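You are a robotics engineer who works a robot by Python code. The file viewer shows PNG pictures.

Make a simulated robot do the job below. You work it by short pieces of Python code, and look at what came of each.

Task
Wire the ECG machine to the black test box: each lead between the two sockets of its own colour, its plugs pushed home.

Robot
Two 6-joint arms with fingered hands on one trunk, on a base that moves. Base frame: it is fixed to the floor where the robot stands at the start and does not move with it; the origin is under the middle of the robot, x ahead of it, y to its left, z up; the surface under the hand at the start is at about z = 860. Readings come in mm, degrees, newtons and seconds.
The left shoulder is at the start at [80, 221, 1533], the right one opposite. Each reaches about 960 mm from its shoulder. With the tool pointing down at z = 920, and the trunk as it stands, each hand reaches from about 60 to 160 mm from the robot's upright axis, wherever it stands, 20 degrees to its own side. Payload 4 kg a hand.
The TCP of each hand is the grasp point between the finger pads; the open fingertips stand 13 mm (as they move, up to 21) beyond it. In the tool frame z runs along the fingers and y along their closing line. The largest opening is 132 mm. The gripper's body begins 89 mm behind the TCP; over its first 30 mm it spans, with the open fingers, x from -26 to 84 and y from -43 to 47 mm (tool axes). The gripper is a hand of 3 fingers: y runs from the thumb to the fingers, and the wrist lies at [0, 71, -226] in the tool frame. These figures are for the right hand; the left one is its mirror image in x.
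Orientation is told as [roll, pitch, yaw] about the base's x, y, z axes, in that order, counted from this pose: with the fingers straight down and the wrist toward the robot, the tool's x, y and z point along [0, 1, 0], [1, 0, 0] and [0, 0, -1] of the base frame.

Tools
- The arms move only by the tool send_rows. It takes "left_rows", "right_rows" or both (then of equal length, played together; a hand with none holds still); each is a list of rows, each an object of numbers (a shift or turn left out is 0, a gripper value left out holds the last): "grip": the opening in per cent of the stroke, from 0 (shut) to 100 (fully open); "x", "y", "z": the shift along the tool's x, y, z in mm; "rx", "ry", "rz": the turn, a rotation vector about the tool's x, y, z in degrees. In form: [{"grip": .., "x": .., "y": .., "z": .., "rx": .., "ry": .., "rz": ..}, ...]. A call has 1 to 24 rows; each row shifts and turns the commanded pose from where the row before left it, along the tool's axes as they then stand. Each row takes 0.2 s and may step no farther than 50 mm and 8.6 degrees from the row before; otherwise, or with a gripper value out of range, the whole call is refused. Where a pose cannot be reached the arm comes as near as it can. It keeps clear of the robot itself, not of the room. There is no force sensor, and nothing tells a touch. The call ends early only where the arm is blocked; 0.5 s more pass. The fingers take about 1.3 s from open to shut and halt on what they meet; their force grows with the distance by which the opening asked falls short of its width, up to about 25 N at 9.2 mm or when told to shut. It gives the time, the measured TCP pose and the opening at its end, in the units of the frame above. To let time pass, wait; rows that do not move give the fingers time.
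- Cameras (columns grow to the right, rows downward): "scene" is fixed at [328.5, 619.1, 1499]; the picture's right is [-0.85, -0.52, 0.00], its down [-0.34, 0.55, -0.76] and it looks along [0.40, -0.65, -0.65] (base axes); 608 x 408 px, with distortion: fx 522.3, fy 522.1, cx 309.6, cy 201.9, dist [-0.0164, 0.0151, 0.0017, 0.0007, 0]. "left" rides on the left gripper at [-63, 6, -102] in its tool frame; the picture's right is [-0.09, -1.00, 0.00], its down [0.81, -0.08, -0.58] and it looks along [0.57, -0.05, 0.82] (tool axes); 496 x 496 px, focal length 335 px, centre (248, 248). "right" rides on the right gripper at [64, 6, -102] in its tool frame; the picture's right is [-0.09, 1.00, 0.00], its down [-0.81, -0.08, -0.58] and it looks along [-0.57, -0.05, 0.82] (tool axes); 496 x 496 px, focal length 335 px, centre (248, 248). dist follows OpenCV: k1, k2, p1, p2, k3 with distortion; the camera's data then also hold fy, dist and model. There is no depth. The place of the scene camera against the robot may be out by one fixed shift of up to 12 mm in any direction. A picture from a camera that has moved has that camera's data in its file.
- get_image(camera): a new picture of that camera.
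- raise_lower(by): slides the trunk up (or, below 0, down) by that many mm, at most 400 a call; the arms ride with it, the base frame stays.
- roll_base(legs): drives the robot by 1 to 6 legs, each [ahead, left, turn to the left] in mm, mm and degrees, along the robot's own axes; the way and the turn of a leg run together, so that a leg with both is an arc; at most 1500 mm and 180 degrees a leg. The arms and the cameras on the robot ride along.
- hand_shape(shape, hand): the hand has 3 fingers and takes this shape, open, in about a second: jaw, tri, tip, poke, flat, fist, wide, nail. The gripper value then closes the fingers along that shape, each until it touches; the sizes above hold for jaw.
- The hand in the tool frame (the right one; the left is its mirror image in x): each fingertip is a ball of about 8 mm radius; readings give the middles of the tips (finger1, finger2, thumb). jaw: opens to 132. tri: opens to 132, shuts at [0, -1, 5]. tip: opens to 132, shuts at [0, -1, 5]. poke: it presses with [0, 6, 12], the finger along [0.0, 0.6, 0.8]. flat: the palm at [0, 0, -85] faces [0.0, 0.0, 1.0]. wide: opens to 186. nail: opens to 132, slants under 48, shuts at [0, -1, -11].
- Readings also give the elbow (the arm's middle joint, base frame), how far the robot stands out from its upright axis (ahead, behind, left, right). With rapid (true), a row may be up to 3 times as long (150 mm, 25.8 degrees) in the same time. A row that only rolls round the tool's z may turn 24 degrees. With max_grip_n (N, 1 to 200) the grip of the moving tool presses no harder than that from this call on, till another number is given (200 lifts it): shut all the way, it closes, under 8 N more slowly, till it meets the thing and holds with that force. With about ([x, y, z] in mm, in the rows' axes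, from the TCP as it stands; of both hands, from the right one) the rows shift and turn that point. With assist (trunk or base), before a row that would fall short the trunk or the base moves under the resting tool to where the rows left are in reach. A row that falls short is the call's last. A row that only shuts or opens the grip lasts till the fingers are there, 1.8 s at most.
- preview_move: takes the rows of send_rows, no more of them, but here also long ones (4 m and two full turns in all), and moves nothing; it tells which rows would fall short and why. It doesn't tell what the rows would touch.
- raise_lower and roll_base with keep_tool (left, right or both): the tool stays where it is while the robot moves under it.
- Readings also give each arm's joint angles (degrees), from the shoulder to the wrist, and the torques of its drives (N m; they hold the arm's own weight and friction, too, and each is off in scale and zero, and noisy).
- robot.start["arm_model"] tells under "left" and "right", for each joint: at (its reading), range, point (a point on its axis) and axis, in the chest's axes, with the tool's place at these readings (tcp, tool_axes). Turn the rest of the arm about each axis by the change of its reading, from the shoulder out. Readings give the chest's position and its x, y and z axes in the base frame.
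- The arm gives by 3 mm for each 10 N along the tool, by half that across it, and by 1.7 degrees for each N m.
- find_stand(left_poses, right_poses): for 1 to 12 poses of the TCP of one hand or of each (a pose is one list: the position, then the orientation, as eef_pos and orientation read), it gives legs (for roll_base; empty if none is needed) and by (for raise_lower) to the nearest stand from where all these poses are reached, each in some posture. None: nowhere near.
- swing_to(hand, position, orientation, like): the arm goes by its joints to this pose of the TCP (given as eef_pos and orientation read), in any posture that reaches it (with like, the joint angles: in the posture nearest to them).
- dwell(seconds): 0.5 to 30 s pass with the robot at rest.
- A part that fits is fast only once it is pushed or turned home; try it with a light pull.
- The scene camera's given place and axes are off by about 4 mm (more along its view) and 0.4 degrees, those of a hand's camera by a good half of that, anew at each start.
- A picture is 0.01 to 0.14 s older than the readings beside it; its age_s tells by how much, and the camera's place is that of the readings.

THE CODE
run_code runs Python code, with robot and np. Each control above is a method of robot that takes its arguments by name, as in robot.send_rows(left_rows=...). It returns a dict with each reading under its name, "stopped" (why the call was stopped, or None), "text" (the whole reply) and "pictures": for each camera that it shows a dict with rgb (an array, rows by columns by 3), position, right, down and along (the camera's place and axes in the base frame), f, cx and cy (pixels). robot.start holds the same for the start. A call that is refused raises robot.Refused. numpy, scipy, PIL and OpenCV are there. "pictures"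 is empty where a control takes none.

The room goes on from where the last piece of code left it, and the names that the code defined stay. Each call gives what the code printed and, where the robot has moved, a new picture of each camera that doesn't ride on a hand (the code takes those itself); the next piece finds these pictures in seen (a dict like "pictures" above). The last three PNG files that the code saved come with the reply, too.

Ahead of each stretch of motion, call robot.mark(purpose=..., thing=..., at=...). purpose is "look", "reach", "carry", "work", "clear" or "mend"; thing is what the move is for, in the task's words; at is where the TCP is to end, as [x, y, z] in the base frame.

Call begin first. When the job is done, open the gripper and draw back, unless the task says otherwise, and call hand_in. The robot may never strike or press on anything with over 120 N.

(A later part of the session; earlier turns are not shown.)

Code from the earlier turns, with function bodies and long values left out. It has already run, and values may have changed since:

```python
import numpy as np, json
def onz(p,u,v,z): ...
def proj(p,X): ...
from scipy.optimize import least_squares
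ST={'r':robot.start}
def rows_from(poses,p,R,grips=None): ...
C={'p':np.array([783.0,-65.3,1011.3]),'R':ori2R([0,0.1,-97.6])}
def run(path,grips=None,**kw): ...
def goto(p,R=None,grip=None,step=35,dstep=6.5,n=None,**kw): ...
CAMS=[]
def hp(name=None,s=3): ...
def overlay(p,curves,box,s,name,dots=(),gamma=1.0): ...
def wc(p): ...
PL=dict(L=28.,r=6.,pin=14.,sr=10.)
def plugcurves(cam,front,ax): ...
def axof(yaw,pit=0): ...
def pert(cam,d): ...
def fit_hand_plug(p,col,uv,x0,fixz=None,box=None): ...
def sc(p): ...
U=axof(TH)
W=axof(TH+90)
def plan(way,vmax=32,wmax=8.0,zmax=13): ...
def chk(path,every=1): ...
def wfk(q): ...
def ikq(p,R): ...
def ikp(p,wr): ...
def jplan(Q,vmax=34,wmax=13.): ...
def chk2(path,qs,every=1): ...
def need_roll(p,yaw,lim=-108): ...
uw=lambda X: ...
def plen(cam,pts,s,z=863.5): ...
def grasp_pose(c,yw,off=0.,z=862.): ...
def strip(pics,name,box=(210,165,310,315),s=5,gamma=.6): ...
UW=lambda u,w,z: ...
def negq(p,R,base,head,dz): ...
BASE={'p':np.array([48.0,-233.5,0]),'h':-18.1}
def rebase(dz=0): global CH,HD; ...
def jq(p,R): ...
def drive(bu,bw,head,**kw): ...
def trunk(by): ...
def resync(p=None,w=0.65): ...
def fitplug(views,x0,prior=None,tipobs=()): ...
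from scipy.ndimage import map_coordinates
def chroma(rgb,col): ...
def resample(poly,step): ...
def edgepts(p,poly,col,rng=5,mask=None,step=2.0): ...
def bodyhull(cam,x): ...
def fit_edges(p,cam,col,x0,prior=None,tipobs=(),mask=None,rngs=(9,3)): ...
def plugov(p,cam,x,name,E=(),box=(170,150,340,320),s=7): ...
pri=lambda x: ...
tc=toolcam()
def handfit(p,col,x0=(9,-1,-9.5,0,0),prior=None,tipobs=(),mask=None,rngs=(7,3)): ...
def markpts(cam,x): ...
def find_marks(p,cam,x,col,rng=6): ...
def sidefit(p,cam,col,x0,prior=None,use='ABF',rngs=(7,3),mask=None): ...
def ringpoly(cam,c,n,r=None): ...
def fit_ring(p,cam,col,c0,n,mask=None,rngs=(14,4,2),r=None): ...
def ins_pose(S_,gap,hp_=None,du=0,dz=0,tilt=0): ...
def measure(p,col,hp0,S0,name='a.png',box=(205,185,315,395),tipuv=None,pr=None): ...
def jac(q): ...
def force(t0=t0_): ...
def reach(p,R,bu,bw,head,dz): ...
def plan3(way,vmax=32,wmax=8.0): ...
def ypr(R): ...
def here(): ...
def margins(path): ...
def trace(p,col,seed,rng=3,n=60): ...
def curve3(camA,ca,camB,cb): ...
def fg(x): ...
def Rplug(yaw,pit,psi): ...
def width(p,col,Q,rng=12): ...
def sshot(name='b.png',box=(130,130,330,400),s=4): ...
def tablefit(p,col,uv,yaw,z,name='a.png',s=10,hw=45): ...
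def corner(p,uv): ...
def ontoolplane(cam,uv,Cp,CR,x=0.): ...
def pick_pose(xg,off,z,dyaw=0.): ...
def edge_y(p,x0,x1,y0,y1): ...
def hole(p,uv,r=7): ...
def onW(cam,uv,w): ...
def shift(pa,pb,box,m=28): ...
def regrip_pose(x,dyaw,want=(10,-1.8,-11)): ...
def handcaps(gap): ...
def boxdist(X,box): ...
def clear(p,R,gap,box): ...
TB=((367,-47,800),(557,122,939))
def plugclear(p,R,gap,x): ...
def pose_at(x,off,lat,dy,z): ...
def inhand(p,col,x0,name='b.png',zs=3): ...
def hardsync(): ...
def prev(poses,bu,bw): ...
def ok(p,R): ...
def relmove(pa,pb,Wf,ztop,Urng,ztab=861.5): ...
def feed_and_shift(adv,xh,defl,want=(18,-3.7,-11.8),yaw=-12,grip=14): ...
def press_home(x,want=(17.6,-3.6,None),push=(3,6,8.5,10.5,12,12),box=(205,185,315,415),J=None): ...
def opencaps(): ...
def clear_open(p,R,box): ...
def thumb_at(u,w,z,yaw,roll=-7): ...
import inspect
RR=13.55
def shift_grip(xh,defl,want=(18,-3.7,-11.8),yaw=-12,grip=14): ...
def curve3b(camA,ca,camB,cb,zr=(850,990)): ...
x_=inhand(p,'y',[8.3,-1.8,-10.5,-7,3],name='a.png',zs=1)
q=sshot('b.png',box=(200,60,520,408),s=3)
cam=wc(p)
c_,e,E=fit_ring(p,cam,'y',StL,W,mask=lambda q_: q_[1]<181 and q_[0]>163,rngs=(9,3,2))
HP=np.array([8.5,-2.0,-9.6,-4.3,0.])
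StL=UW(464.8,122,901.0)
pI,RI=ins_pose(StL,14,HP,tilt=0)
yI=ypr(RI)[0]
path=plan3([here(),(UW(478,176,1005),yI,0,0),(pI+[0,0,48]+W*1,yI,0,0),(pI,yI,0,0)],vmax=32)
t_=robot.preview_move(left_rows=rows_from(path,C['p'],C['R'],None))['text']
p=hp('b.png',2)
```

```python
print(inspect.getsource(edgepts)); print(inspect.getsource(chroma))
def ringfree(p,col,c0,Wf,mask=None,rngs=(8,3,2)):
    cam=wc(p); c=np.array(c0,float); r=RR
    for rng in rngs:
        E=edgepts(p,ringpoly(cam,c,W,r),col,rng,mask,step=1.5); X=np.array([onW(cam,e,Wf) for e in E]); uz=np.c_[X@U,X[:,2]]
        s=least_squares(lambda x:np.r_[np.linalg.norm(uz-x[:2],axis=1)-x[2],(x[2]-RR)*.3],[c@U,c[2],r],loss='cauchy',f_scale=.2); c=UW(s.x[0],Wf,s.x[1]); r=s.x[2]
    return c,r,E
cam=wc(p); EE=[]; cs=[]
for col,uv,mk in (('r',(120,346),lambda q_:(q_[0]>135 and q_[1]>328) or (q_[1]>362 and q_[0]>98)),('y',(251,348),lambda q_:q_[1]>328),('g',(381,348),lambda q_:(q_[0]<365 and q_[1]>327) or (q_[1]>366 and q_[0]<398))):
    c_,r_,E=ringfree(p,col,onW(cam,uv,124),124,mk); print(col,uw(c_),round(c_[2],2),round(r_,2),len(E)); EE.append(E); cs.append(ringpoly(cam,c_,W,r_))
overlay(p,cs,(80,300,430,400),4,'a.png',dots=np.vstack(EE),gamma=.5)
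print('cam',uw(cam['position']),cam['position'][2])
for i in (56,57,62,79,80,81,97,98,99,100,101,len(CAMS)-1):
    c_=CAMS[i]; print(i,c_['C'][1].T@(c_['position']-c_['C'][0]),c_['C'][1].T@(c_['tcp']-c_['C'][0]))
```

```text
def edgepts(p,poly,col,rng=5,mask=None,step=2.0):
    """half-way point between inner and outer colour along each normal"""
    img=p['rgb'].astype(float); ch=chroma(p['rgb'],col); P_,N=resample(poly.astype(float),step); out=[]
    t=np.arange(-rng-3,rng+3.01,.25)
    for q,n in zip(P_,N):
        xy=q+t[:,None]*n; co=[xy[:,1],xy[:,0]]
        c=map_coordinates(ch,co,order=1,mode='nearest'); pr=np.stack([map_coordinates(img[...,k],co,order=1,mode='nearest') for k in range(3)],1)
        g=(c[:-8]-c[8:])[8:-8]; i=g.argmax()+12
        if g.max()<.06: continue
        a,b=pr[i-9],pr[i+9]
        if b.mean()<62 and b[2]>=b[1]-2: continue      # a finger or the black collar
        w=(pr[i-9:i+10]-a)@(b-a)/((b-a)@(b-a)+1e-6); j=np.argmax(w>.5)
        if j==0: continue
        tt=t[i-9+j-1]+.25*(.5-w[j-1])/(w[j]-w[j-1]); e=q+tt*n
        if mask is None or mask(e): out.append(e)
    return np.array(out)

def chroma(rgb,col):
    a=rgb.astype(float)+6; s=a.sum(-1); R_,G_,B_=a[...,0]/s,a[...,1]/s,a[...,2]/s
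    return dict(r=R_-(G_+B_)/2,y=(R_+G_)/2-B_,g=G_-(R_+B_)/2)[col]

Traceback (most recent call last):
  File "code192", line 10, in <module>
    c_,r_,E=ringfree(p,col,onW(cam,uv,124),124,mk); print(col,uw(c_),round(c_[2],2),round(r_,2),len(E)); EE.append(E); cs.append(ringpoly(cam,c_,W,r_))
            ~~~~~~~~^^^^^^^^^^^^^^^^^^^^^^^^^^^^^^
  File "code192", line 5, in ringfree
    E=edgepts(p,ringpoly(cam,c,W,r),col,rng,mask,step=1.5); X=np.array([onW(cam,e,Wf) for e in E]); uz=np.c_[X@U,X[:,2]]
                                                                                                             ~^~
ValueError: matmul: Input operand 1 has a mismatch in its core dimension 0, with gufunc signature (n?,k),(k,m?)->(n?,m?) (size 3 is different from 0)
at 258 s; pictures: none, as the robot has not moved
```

```python
def edge2(p,poly,col,rng,mask,step=1.5):
    img=p['rgb'].astype(float); v=dict(r=img[...,0]-img[...,2],g=img[...,1]-img[...,2]*.5-img[...,0]*.5,y=(img[...,0]+img[...,1])/2-img[...,2])[col]
    P_,N=resample(poly.astype(float),step); t=np.arange(-rng-3,rng+3.01,.25); out=[]
    for q_,n in zip(P_,N):
        xy=q_+t[:,None]*n; c=map_coordinates(v,[xy[:,1],xy[:,0]],order=1,mode='nearest')
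        g=(c[:-8]-c[8:])[8:-8]; i=g.argmax()+12
        if g.max()<8: continue
        a,b=c[i-10],c[i+10]; w=(c[i-10:i+11]-a)/(b-a+1e-6); j=np.argmax(w>.5)
        if j==0: continue
        e=q_+(t[i-10+j-1]+.25*(.5-w[j-1])/(w[j]-w[j-1]))*n
        if mask is None or mask(e): out.append(e)
    return np.array(out)
def ringfree(p,col,c0,Wf,mask=None,rngs=(6,3,2)):
    cam=wc(p); c=np.array(c0,float); r=RR
    for rng in rngs:
        E=edge2(p,ringpoly(cam,c,W,r),col,rng,mask); X=np.array([onW(cam,e,Wf) for e in E]); uz=np.c_[X@U,X[:,2]]
        s=least_squares(lambda x:np.r_[np.linalg.norm(uz-x[:2],axis=1)-x[2],(x[2]-RR)*.3],[c@U,c[2],r],loss='cauchy',f_scale=.2); c=UW(s.x[0],Wf,s.x[1]); r=s.x[2]
    return c,r,E
cam=wc(p); EE=[]; cs=[]
for col,uv,mk in (('r',(120,346),lambda q_:(q_[0]>135 and q_[1]>328) or (q_[1]>362 and q_[0]>98)),('y',(251,348),lambda q_:q_[1]>328),('g',(381,348),lambda q_:(q_[0]<365 and q_[1]>327) or (q_[1]>366 and q_[0]<398))):
    c_,r_,E=ringfree(p,col,onW(cam,uv,124),124,mk); print(col,uw(c_),round(c_[2],2),round(r_,2),len(E)); EE.append(E); cs.append(ringpoly(cam,c_,W,r_))
overlay(p,cs,(80,300,430,400),4,'a.png',dots=np.vstack(EE),gamma=.5)
print('cam',uw(cam['position']),cam['position'][2])
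for i in (56,57,62,79,80,81,97,98,99,100,101,len(CAMS)-1):
    c_=CAMS[i]; print(i,c_['C'][1].T@(c_['position']-c_['C'][0]),c_['C'][1].T@(c_['tcp']-c_['C'][0]))
```

```text
r (411.6, 124.0) 904.02 13.28 58
y (464.3, 124.0) 903.51 13.59 96
g (516.8, 124.0) 903.42 13.29 58
cam (461.2, 235.6) 991.9
56 [ -63.5    6.1 -101.7] [ 1.9 -0.5 -0.3]
57 [ -64.8    5.5 -101.2] [ 1.4 -1.6  1.5]
62 [ -65.2    5.2 -102.1] [ 0.4 -1.2 -0.6]
79 [ -64.9    5.2 -102.2] [-1.3 -1.8 -0.1]
80 [ -65.4    6.9 -100.6] [0.3 0.1 0.3]
81 [ -65.9    5.8 -102.4] [-1.  -0.8 -0.8]
97 [ -66.     6.  -101.7] [-0.7 -1.5 -1.3]
98 [ -64.5    5.5 -102.8] [-0.7 -2.3 -0.9]
99 [ -66.4    5.6 -103.7] [ 0.3 -2.7 -3.2]
100 [ -66.     5.  -104.5] [-2.4 -1.1 -2.6]
101 [ -68.2    6.3 -103.6] [-2.6 -1.4 -2. ]
114 [-63.7   4.5 -99.6] [ 2.9 -2.2  0.9]
at 258 s; pictures: a.png
```

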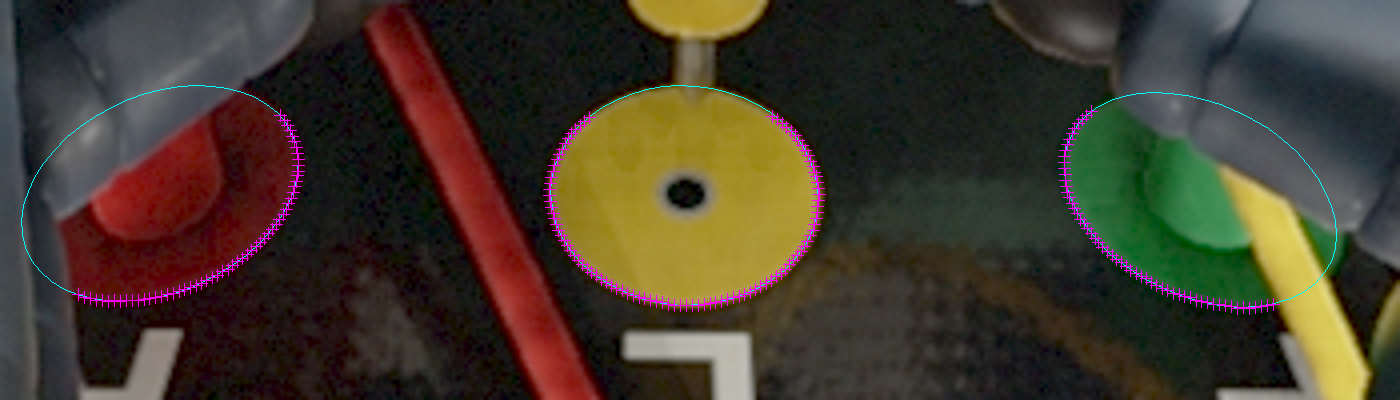

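```python
def ringfix(p,col,c0,r0,mask):
    cam=wc(p); c,r,E=ringfree(p,col,c0,c0@W,mask); o=cam['position']; c=o+(c-o)*r0/r
    c,r,E=ringfree(p,col,c,c@W,mask); return o+(c-o)*r0/r
def tipof(p,col,g):
    g=np.array(g,float); x,res,E,mk=sidefit(p,tc,col,g,use='AF',prior=lambda x:np.array([(x[2]-g[2])/.5,(x[4]-g[4])/3]),rngs=(4,2))
    return x,p['C'][0]+p['C'][1]@(x[:3]+28*axof(x[3],x[4]))
for i,col,S0,r0,g in ((55,'g',UW(520,123,902),13.29,[5,-1.8,-9.8,-3,3]),(56,'g',UW(520,123,902),13.29,[5,-1.8,-9.8,-3,3]),(78,'r',UW(410,123,902),13.29,[7,-1.8,-9.8,-6,3]),(79,'r',UW(410,123,902),13.29,[7,-1.8,-9.8,-6,3]),(114,'y',UW(464,124,903),13.59,[8.5,-2,-9.8,-4.3,0])):
    c_=CAMS[i]; uv=proj(wc(c_),S0)[0]
    c=ringfix(c_,col,S0,r0,lambda q_:q_[1]>uv[1]-14); x,tp=tipof(c_,col,g)
    print(i,'ring',uw(c),round(c[2],1),'plug',x,'hole-tip',uw(c-tp),round((c-tp)[2],1))
strip([CAMS[i] for i in (56,79,114,98)],'c.png',box=(215,185,295,385),s=5)
```

```text
55 ring (519.9, 127.7) 905.0 plug [ 4.3 -1.  -9.8 -3.4  1.2] hole-tip (1.5, -10.5) 6.8
56 ring (520.1, 126.4) 905.2 plug [  4.3  -1.2 -10.   -5.    2.5] hole-tip (-0.8, -1.8) 2.5
78 ring (410.0, 125.7) 904.1 plug [ 6.2 -1.5 -9.8 -5.6 -1.2] hole-tip (1.6, -11.6) 1.1
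79 ring (409.6, 125.3) 904.6 plug [ 6.1 -1.5 -9.9 -5.5 -1. ] hole-tip (-0.1, -1.8) 2.3
114 ring (464.3, 124.1) 903.6 plug [ 8.7 -2.1 -9.9 -5.3 -2.7] hole-tip (-1.0, -11.7) 0.9
at 258 s; pictures: c.png
```

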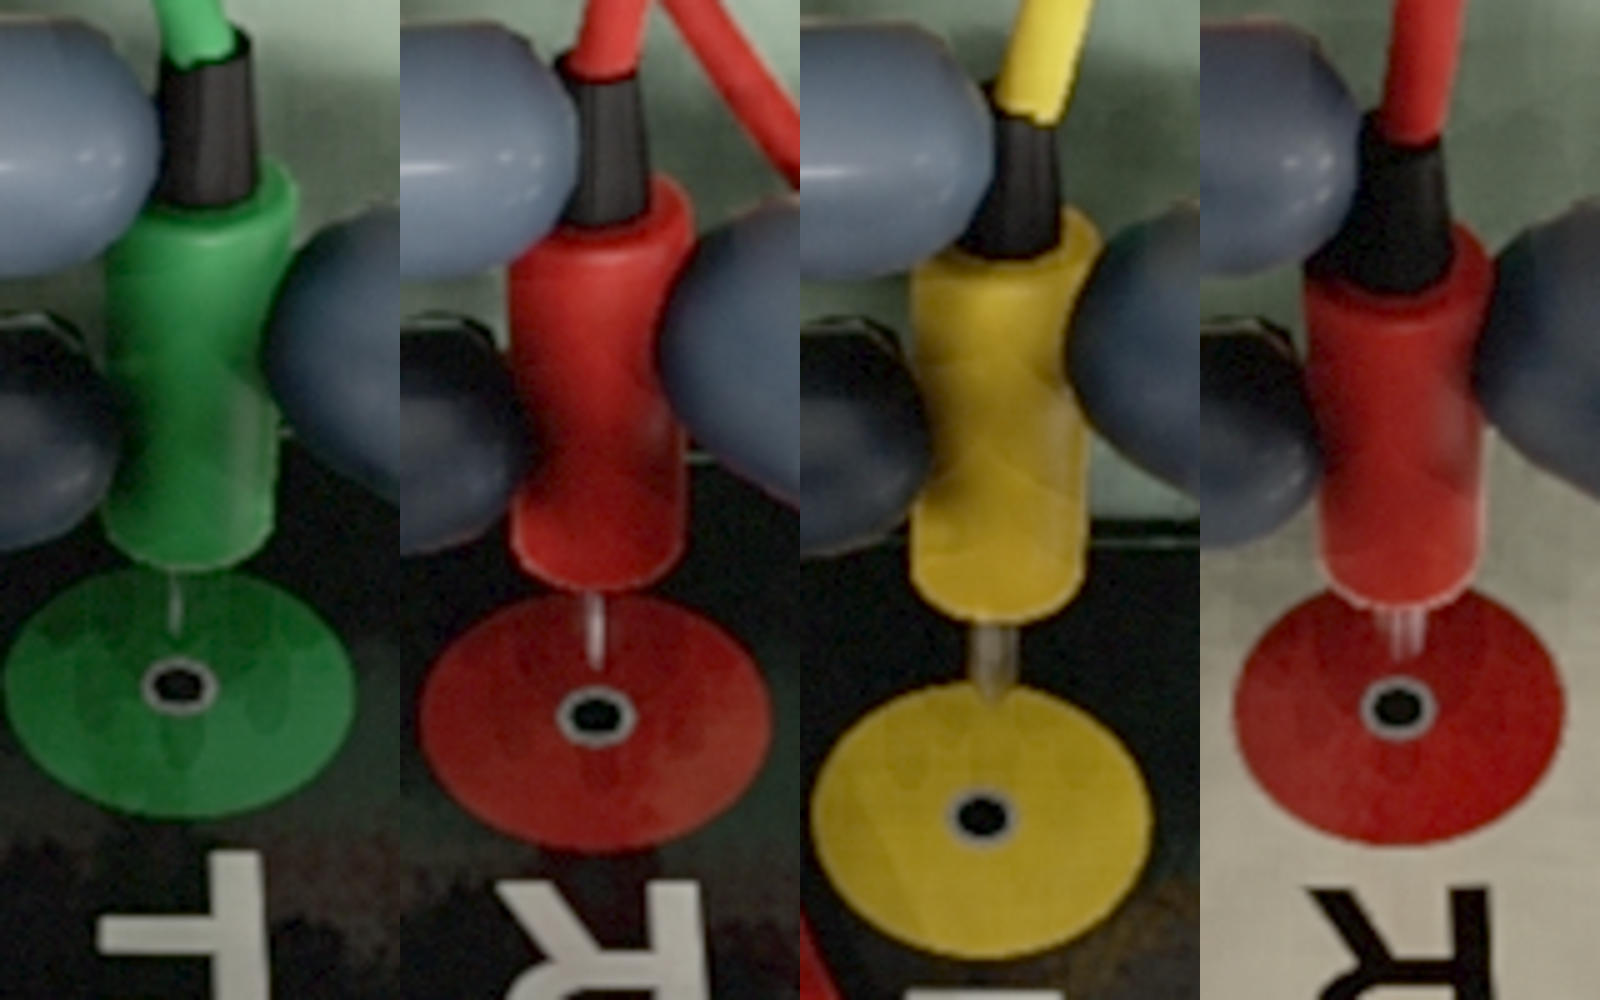

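```python
def meas2(p,col,S0,r0,g,name='a.png'):
    uv=proj(wc(p),S0)[0]; c=ringfix(p,col,S0,r0,lambda q_:q_[1]>uv[1]-12); x,tp=tipof(p,col,g)
    print('ring',uw(c),round(c[2],1),'plug',x,'hole-tip',uw(c-tp),round((c-tp)[2],1))
    ax=axof(x[3],x[4]); overlay(p,plugcurves(tc,x[:3]+14*ax,ax)+[ringpoly(wc(p),c,W,r0),ringpoly(wc(p),c,W,2.1)],(205,185,305,385),7,name,gamma=.6)
    return x,c
robot.mark(purpose='work',thing='yellow lead plug into the test box yellow socket',at=[float(v) for v in C['p']-W*28+[0,0,-2]])
pa=p
goto(C['p']-W*11-U*0.7+[0,0,-1.8],n=3)
p=hp('b.png',2); x,Sm=meas2(p,'y',UW(464.3,124,903.6),13.59,[8.5,-2,-9.8,-4.3,0])
```

```text
t 259.1 stopped None pos [416.8, 262.1, 888.9] ori [0.6, 0.5, -171.5] gap 7.0 q [-2.7, -22.5, 0.0, 125.6, -33.3, -79.5, -123.8] chest [-23.0, 330.3, 1435.7]
   tips [[-12.3, 9.0, -12.0], [12.1, 9.7, -10.6], [0.1, -12.9, -13.3]] tq [-0.18, 2.61, -0.46, 5.18, -0.23, -0.01, -0.03]
   meas-cmd [ 2.   0.9 -0.7] rot [-0.52, -0.58, -0.15]
   cam in cmd tool [ -65.5    4.5 -100.7]
ring (464.3, 121.3) 902.7 plug [ 8.5 -2.2 -9.9 -6.1 -2.7] hole-tip (-0.9, -3.7) 1.9
at 259 s; pictures: scene, b.png, a.png
```

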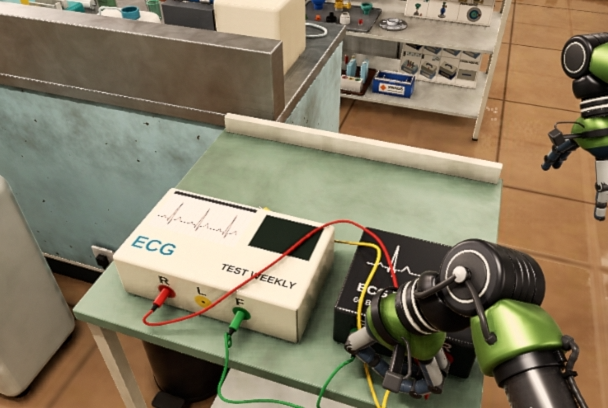

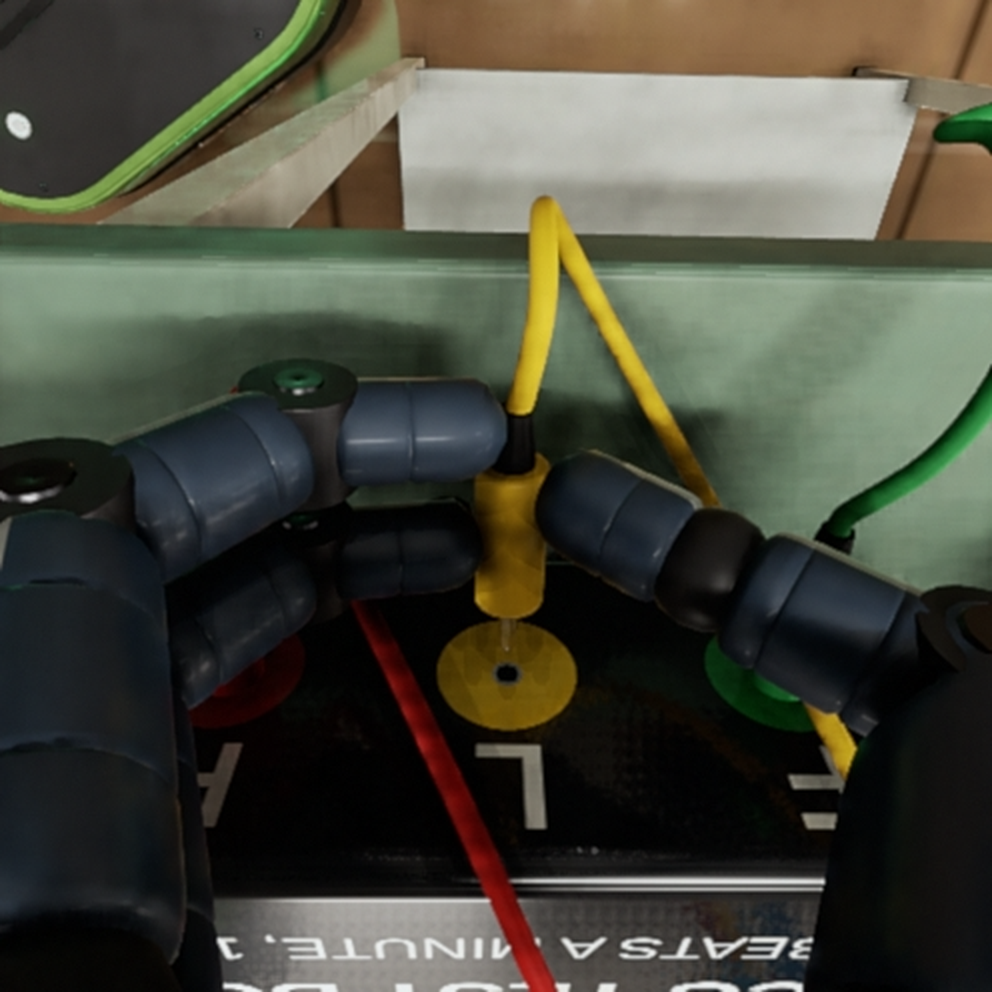

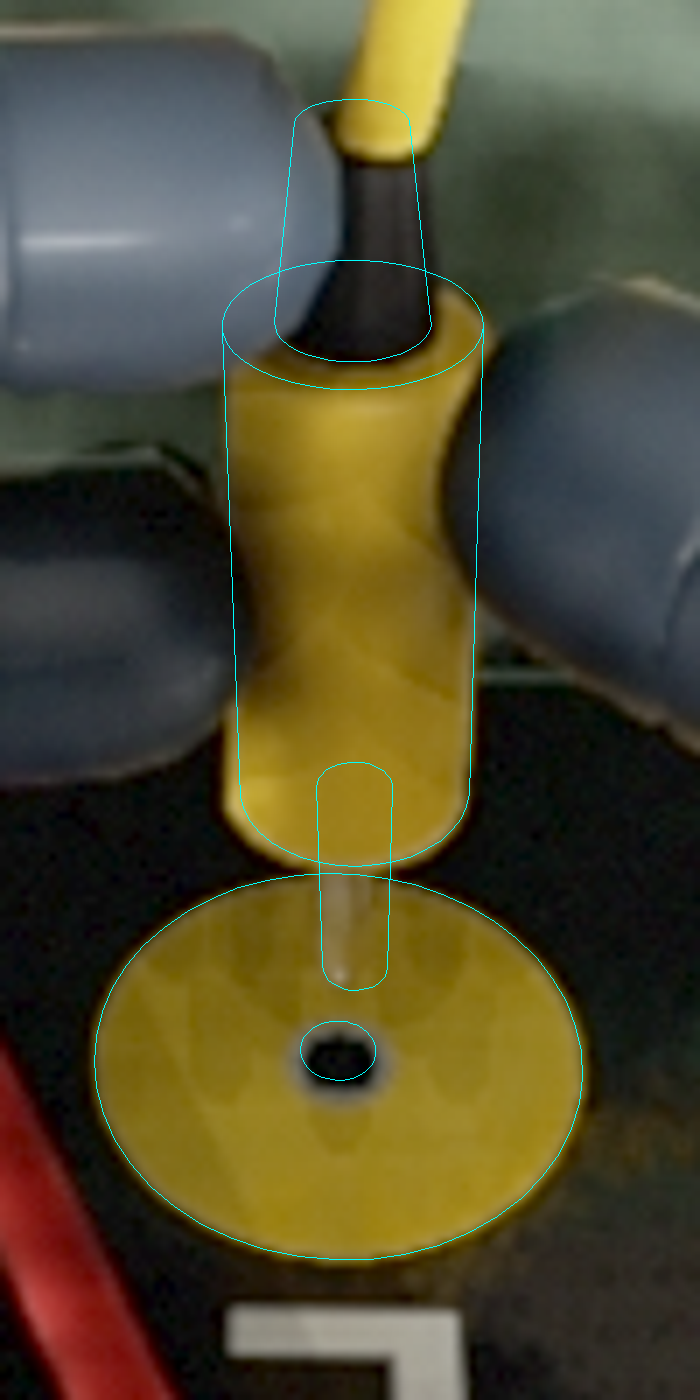

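```python
pa=p; J0=np.array(ST['r']['left_joint torques'])
goto(C['p']-W*9-U*0.1+[0,0,-1.1],n=3)
p=hp('b.png',2); force(J0); x,Sm=meas2(p,'y',Sm,13.59,[8.5,-2,-9.8,-4.3,0],name='c.png')
strip([pa,p],'a.png',box=(205,185,305,375),s=6,gamma=.6)
```

```text
t 259.9 stopped None pos [419.3, 251.9, 888.3] ori [0.6, 0.5, -171.5] gap 7.0 q [-3.7, -21.1, 0.0, 124.5, -33.6, -80.4, -123.2] chest [-23.2, 330.5, 1435.7]
   tips [[-12.3, 9.0, -12.0], [11.3, 10.9, -10.9], [0.1, -12.9, -13.3]] tq [0.4, 3.17, -0.09, 5.5, -0.12, 0.22, -0.04]
   meas-cmd [ 2.6 -0.5 -0.2] rot [-0.52, -0.58, -0.15]
   cam in cmd tool [ -64.4    4.  -101. ]
   F(U,W,z) 1.4 -0.2 0.3
ring (463.9, 121.1) 902.1 plug [ 8.9 -2.  -9.9 -5.9 -5.9] hole-tip (-0.8, 5.3) 0.8
at 260 s; pictures: scene, b.png, c.png, a.png
```

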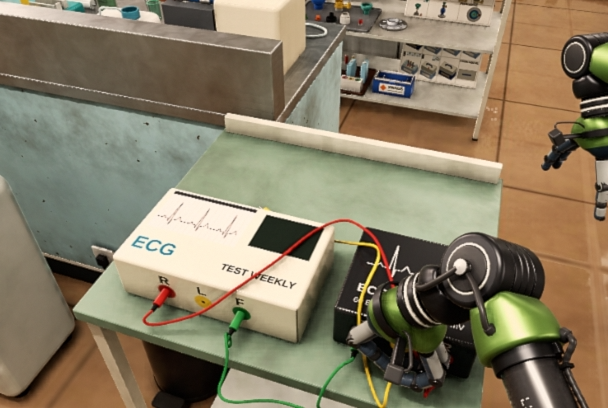

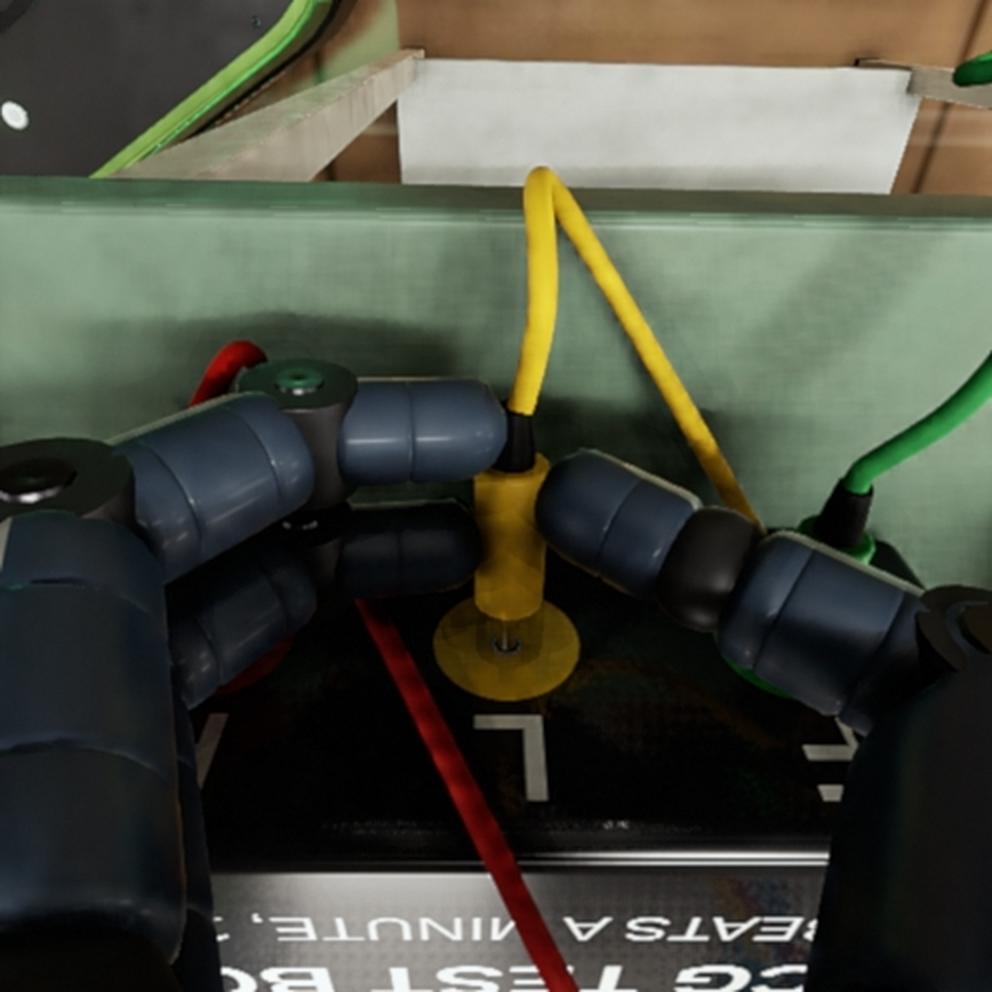

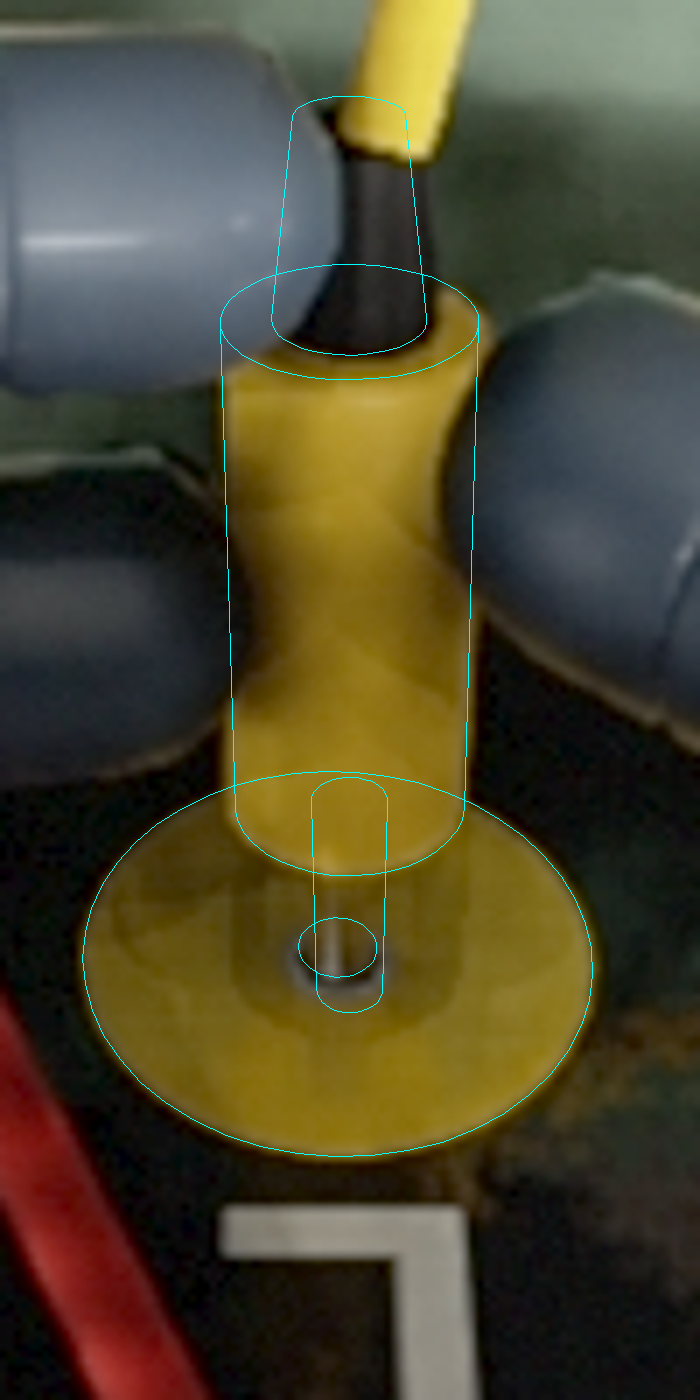

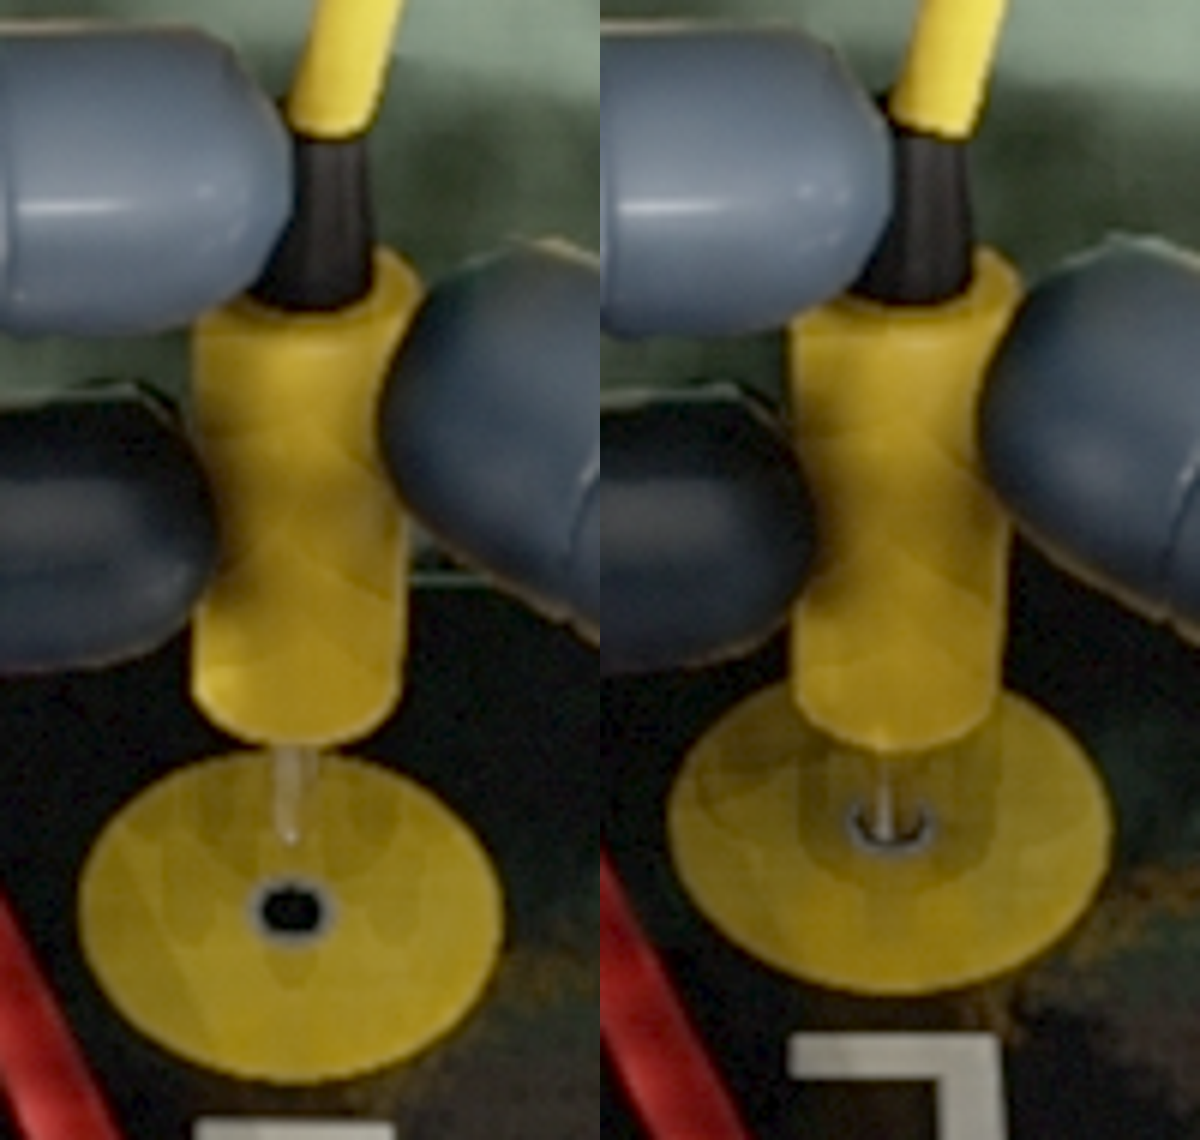

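```python
pa=p; p0=C['p'].copy(); R_=C['R']
run([(p0+[0,0,.5]-W*2.8,R_),(p0+[0,0,.9]-W*5.8,R_),(p0+[0,0,1.0]-W*8.5,R_)])
p=hp('b.png',2); force(J0); x,Sm=meas2(p,'y',Sm,13.59,[8.5,-2,-9.8,-4.3,0],name='c.png')
strip([pa,p,CAMS[101]],'a.png',box=(205,185,305,375),s=5,gamma=.6)
```

```text
t 260.9 stopped None pos [421.0, 249.0, 889.4] ori [0.3, 0.5, -171.5] gap 6.6 q [-4.5, -20.0, 0.0, 123.8, -33.9, -81.3, -122.9] chest [-24.3, 331.7, 1435.4]
   tips [[-12.3, 9.0, -12.0], [12.1, 9.6, -10.6], [0.1, -12.9, -13.3]] tq [-1.7, 9.55, 0.02, 6.6, 0.39, 1.27, 0.55]
   meas-cmd [ 2.4  4.9 -0.1] rot [-0.22, -0.54, -0.15]
   cam in cmd tool [ -67.4    5.3 -100.4]
   F(U,W,z) 3.3 -11.6 -0.8
ring (464.1, 117.5) 902.5 plug [ 9.  -2.1 -7.6 -8.2 11.4] hole-tip (-1.8, 9.9) 11.0
at 261 s; pictures: scene, b.png, c.png, a.png
```

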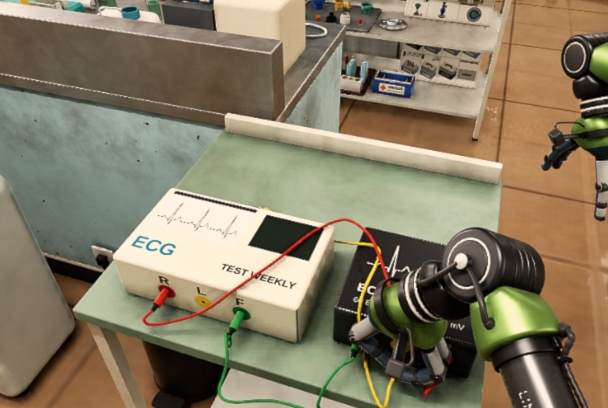

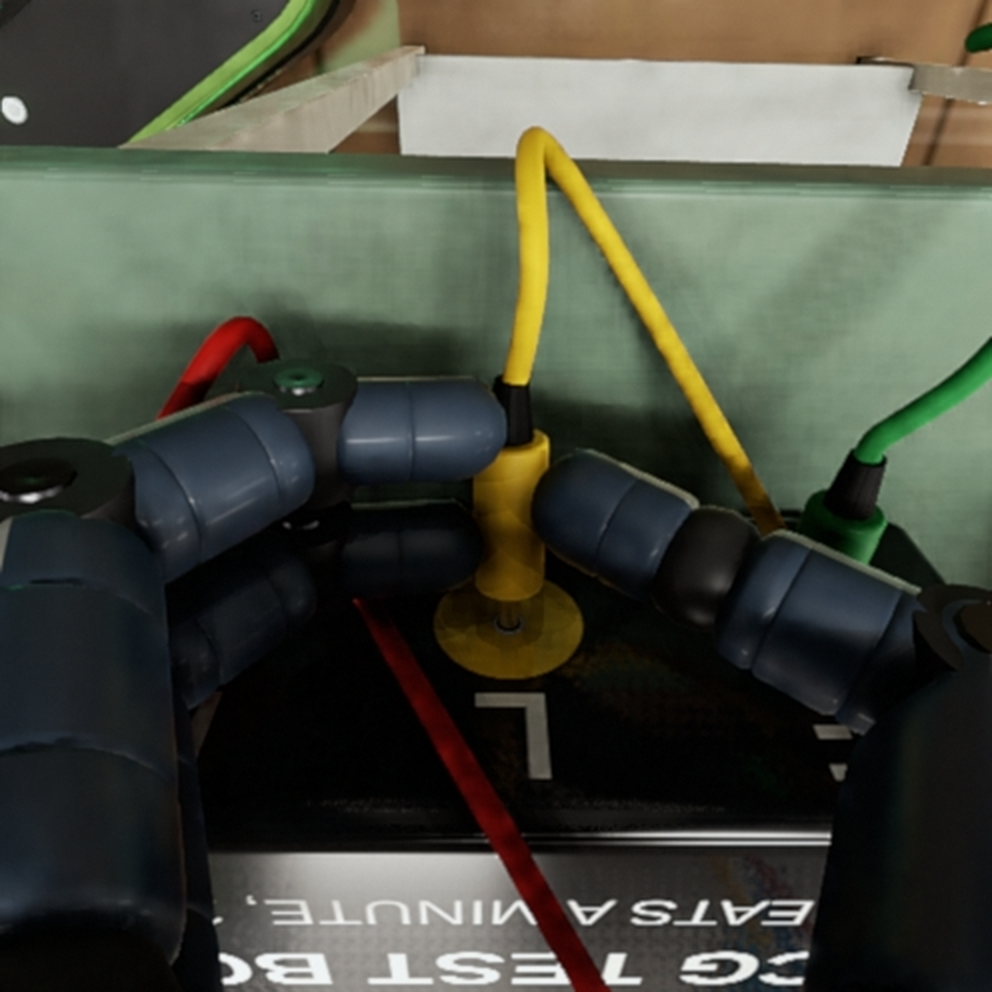

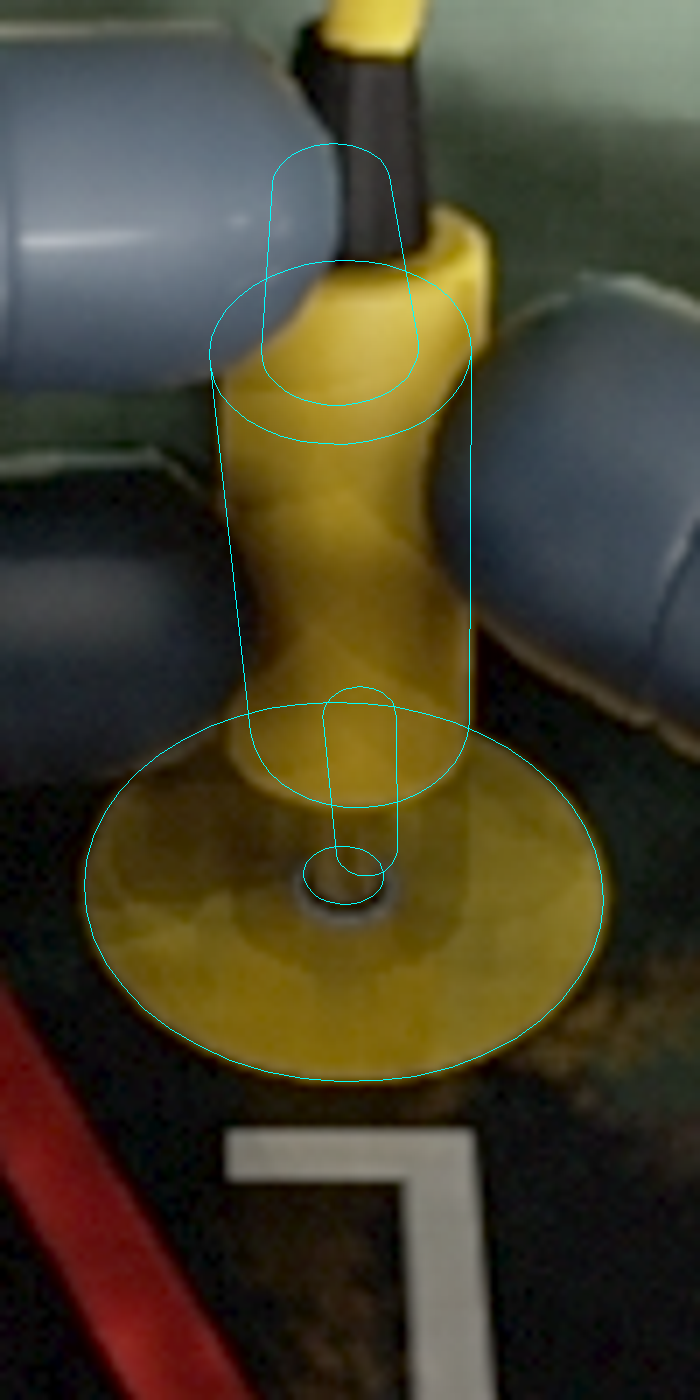

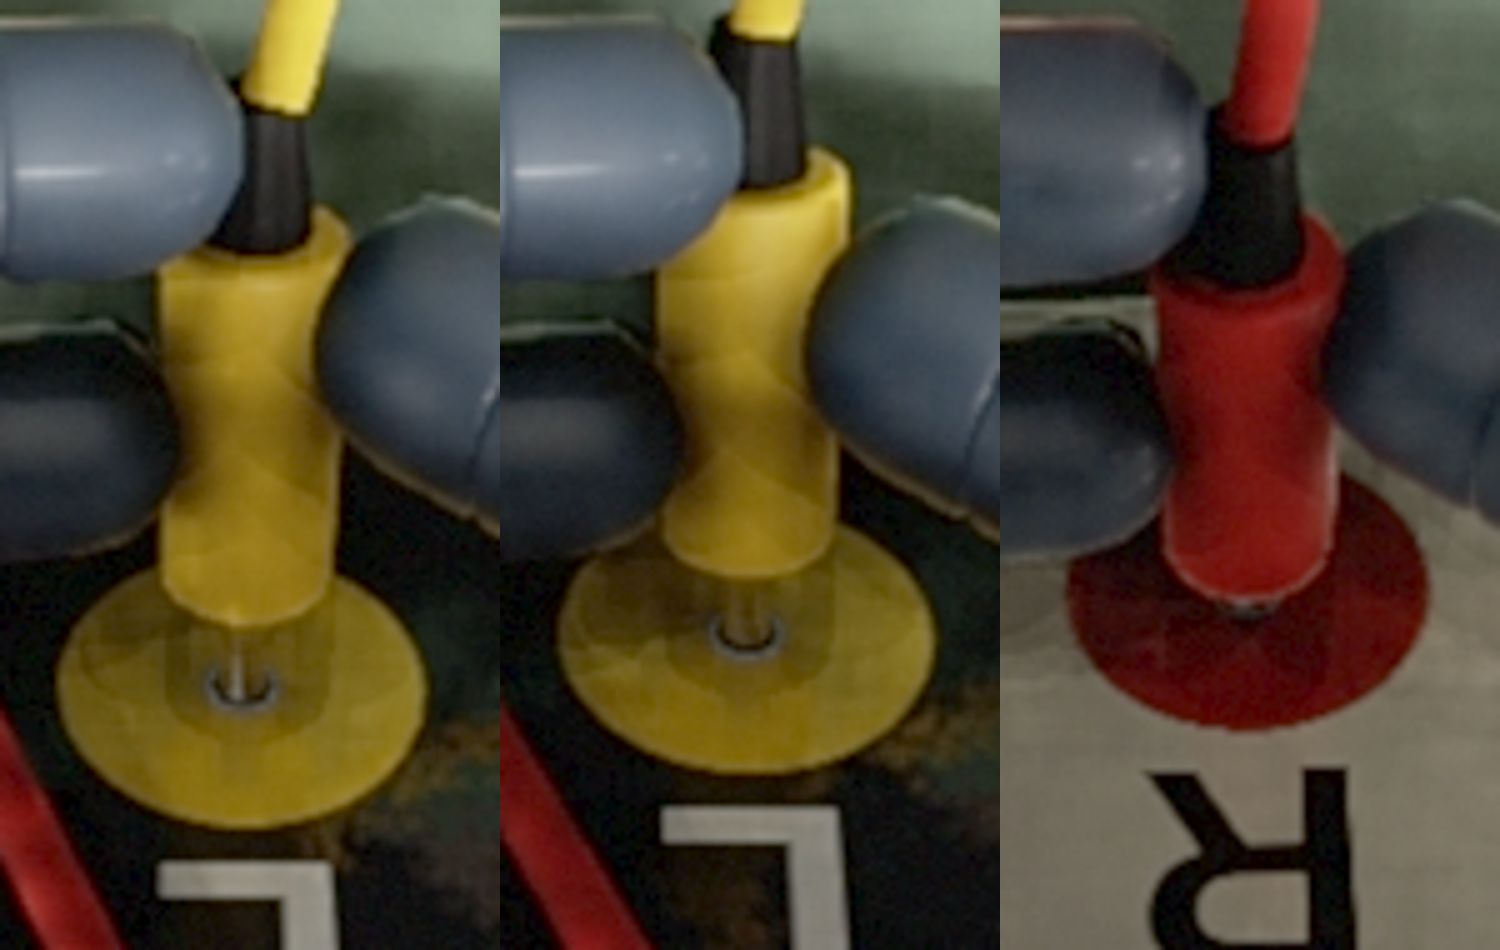

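```python
print(PL)
pj=p
strip([CAMS[109],CAMS[111],CAMS[115],CAMS[116],CAMS[117]],'a.png',box=(228,180,290,335),s=6,gamma=.6)
for i in (109,111,114,115,116,117):
    im=CAMS[i]['rgb'].astype(float); 
    col=262 if i!=117 else 259
    print(i,'boot',[int(v) for v in im[186:218,col-1:col+2,0].mean(1)])
```

```text
{'L': 28.0, 'r': 6.0, 'pin': 14.0, 'sr': 10.0}
109 boot [42, 52, 60, 67, 77, 87, 96, 106, 118, 128, 138, 147, 152, 153, 156, 162, 162, 163, 164, 166, 167, 170, 168, 170, 176, 171, 97, 19, 12, 14, 13, 12]
111 boot [166, 169, 171, 168, 166, 166, 167, 170, 173, 175, 175, 178, 178, 177, 176, 174, 171, 170, 169, 169, 168, 169, 172, 174, 145, 78, 19, 7, 7, 6, 7, 7]
114 boot [169, 172, 174, 174, 174, 174, 175, 176, 176, 178, 180, 180, 182, 184, 183, 181, 181, 181, 180, 186, 186, 159, 127, 70, 24, 20, 19, 18, 17, 16, 15, 14]
115 boot [194, 195, 197, 197, 197, 196, 196, 197, 196, 196, 194, 191, 191, 193, 193, 195, 195, 193, 197, 201, 160, 79, 22, 24, 25, 23, 21, 19, 18, 18, 17, 17]
116 boot [189, 191, 194, 196, 196, 194, 196, 197, 197, 199, 200, 201, 203, 205, 205, 204, 206, 205, 207, 207, 167, 86, 28, 23, 22, 21, 21, 20, 20, 18, 17, 17]
117 boot [203, 204, 205, 208, 212, 198, 113, 31, 24, 25, 22, 20, 19, 20, 20, 19, 19, 19, 20, 19, 19, 19, 18, 19, 19, 19, 18, 18, 17, 16, 15, 14]
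at 261 s; pictures: a.png
```

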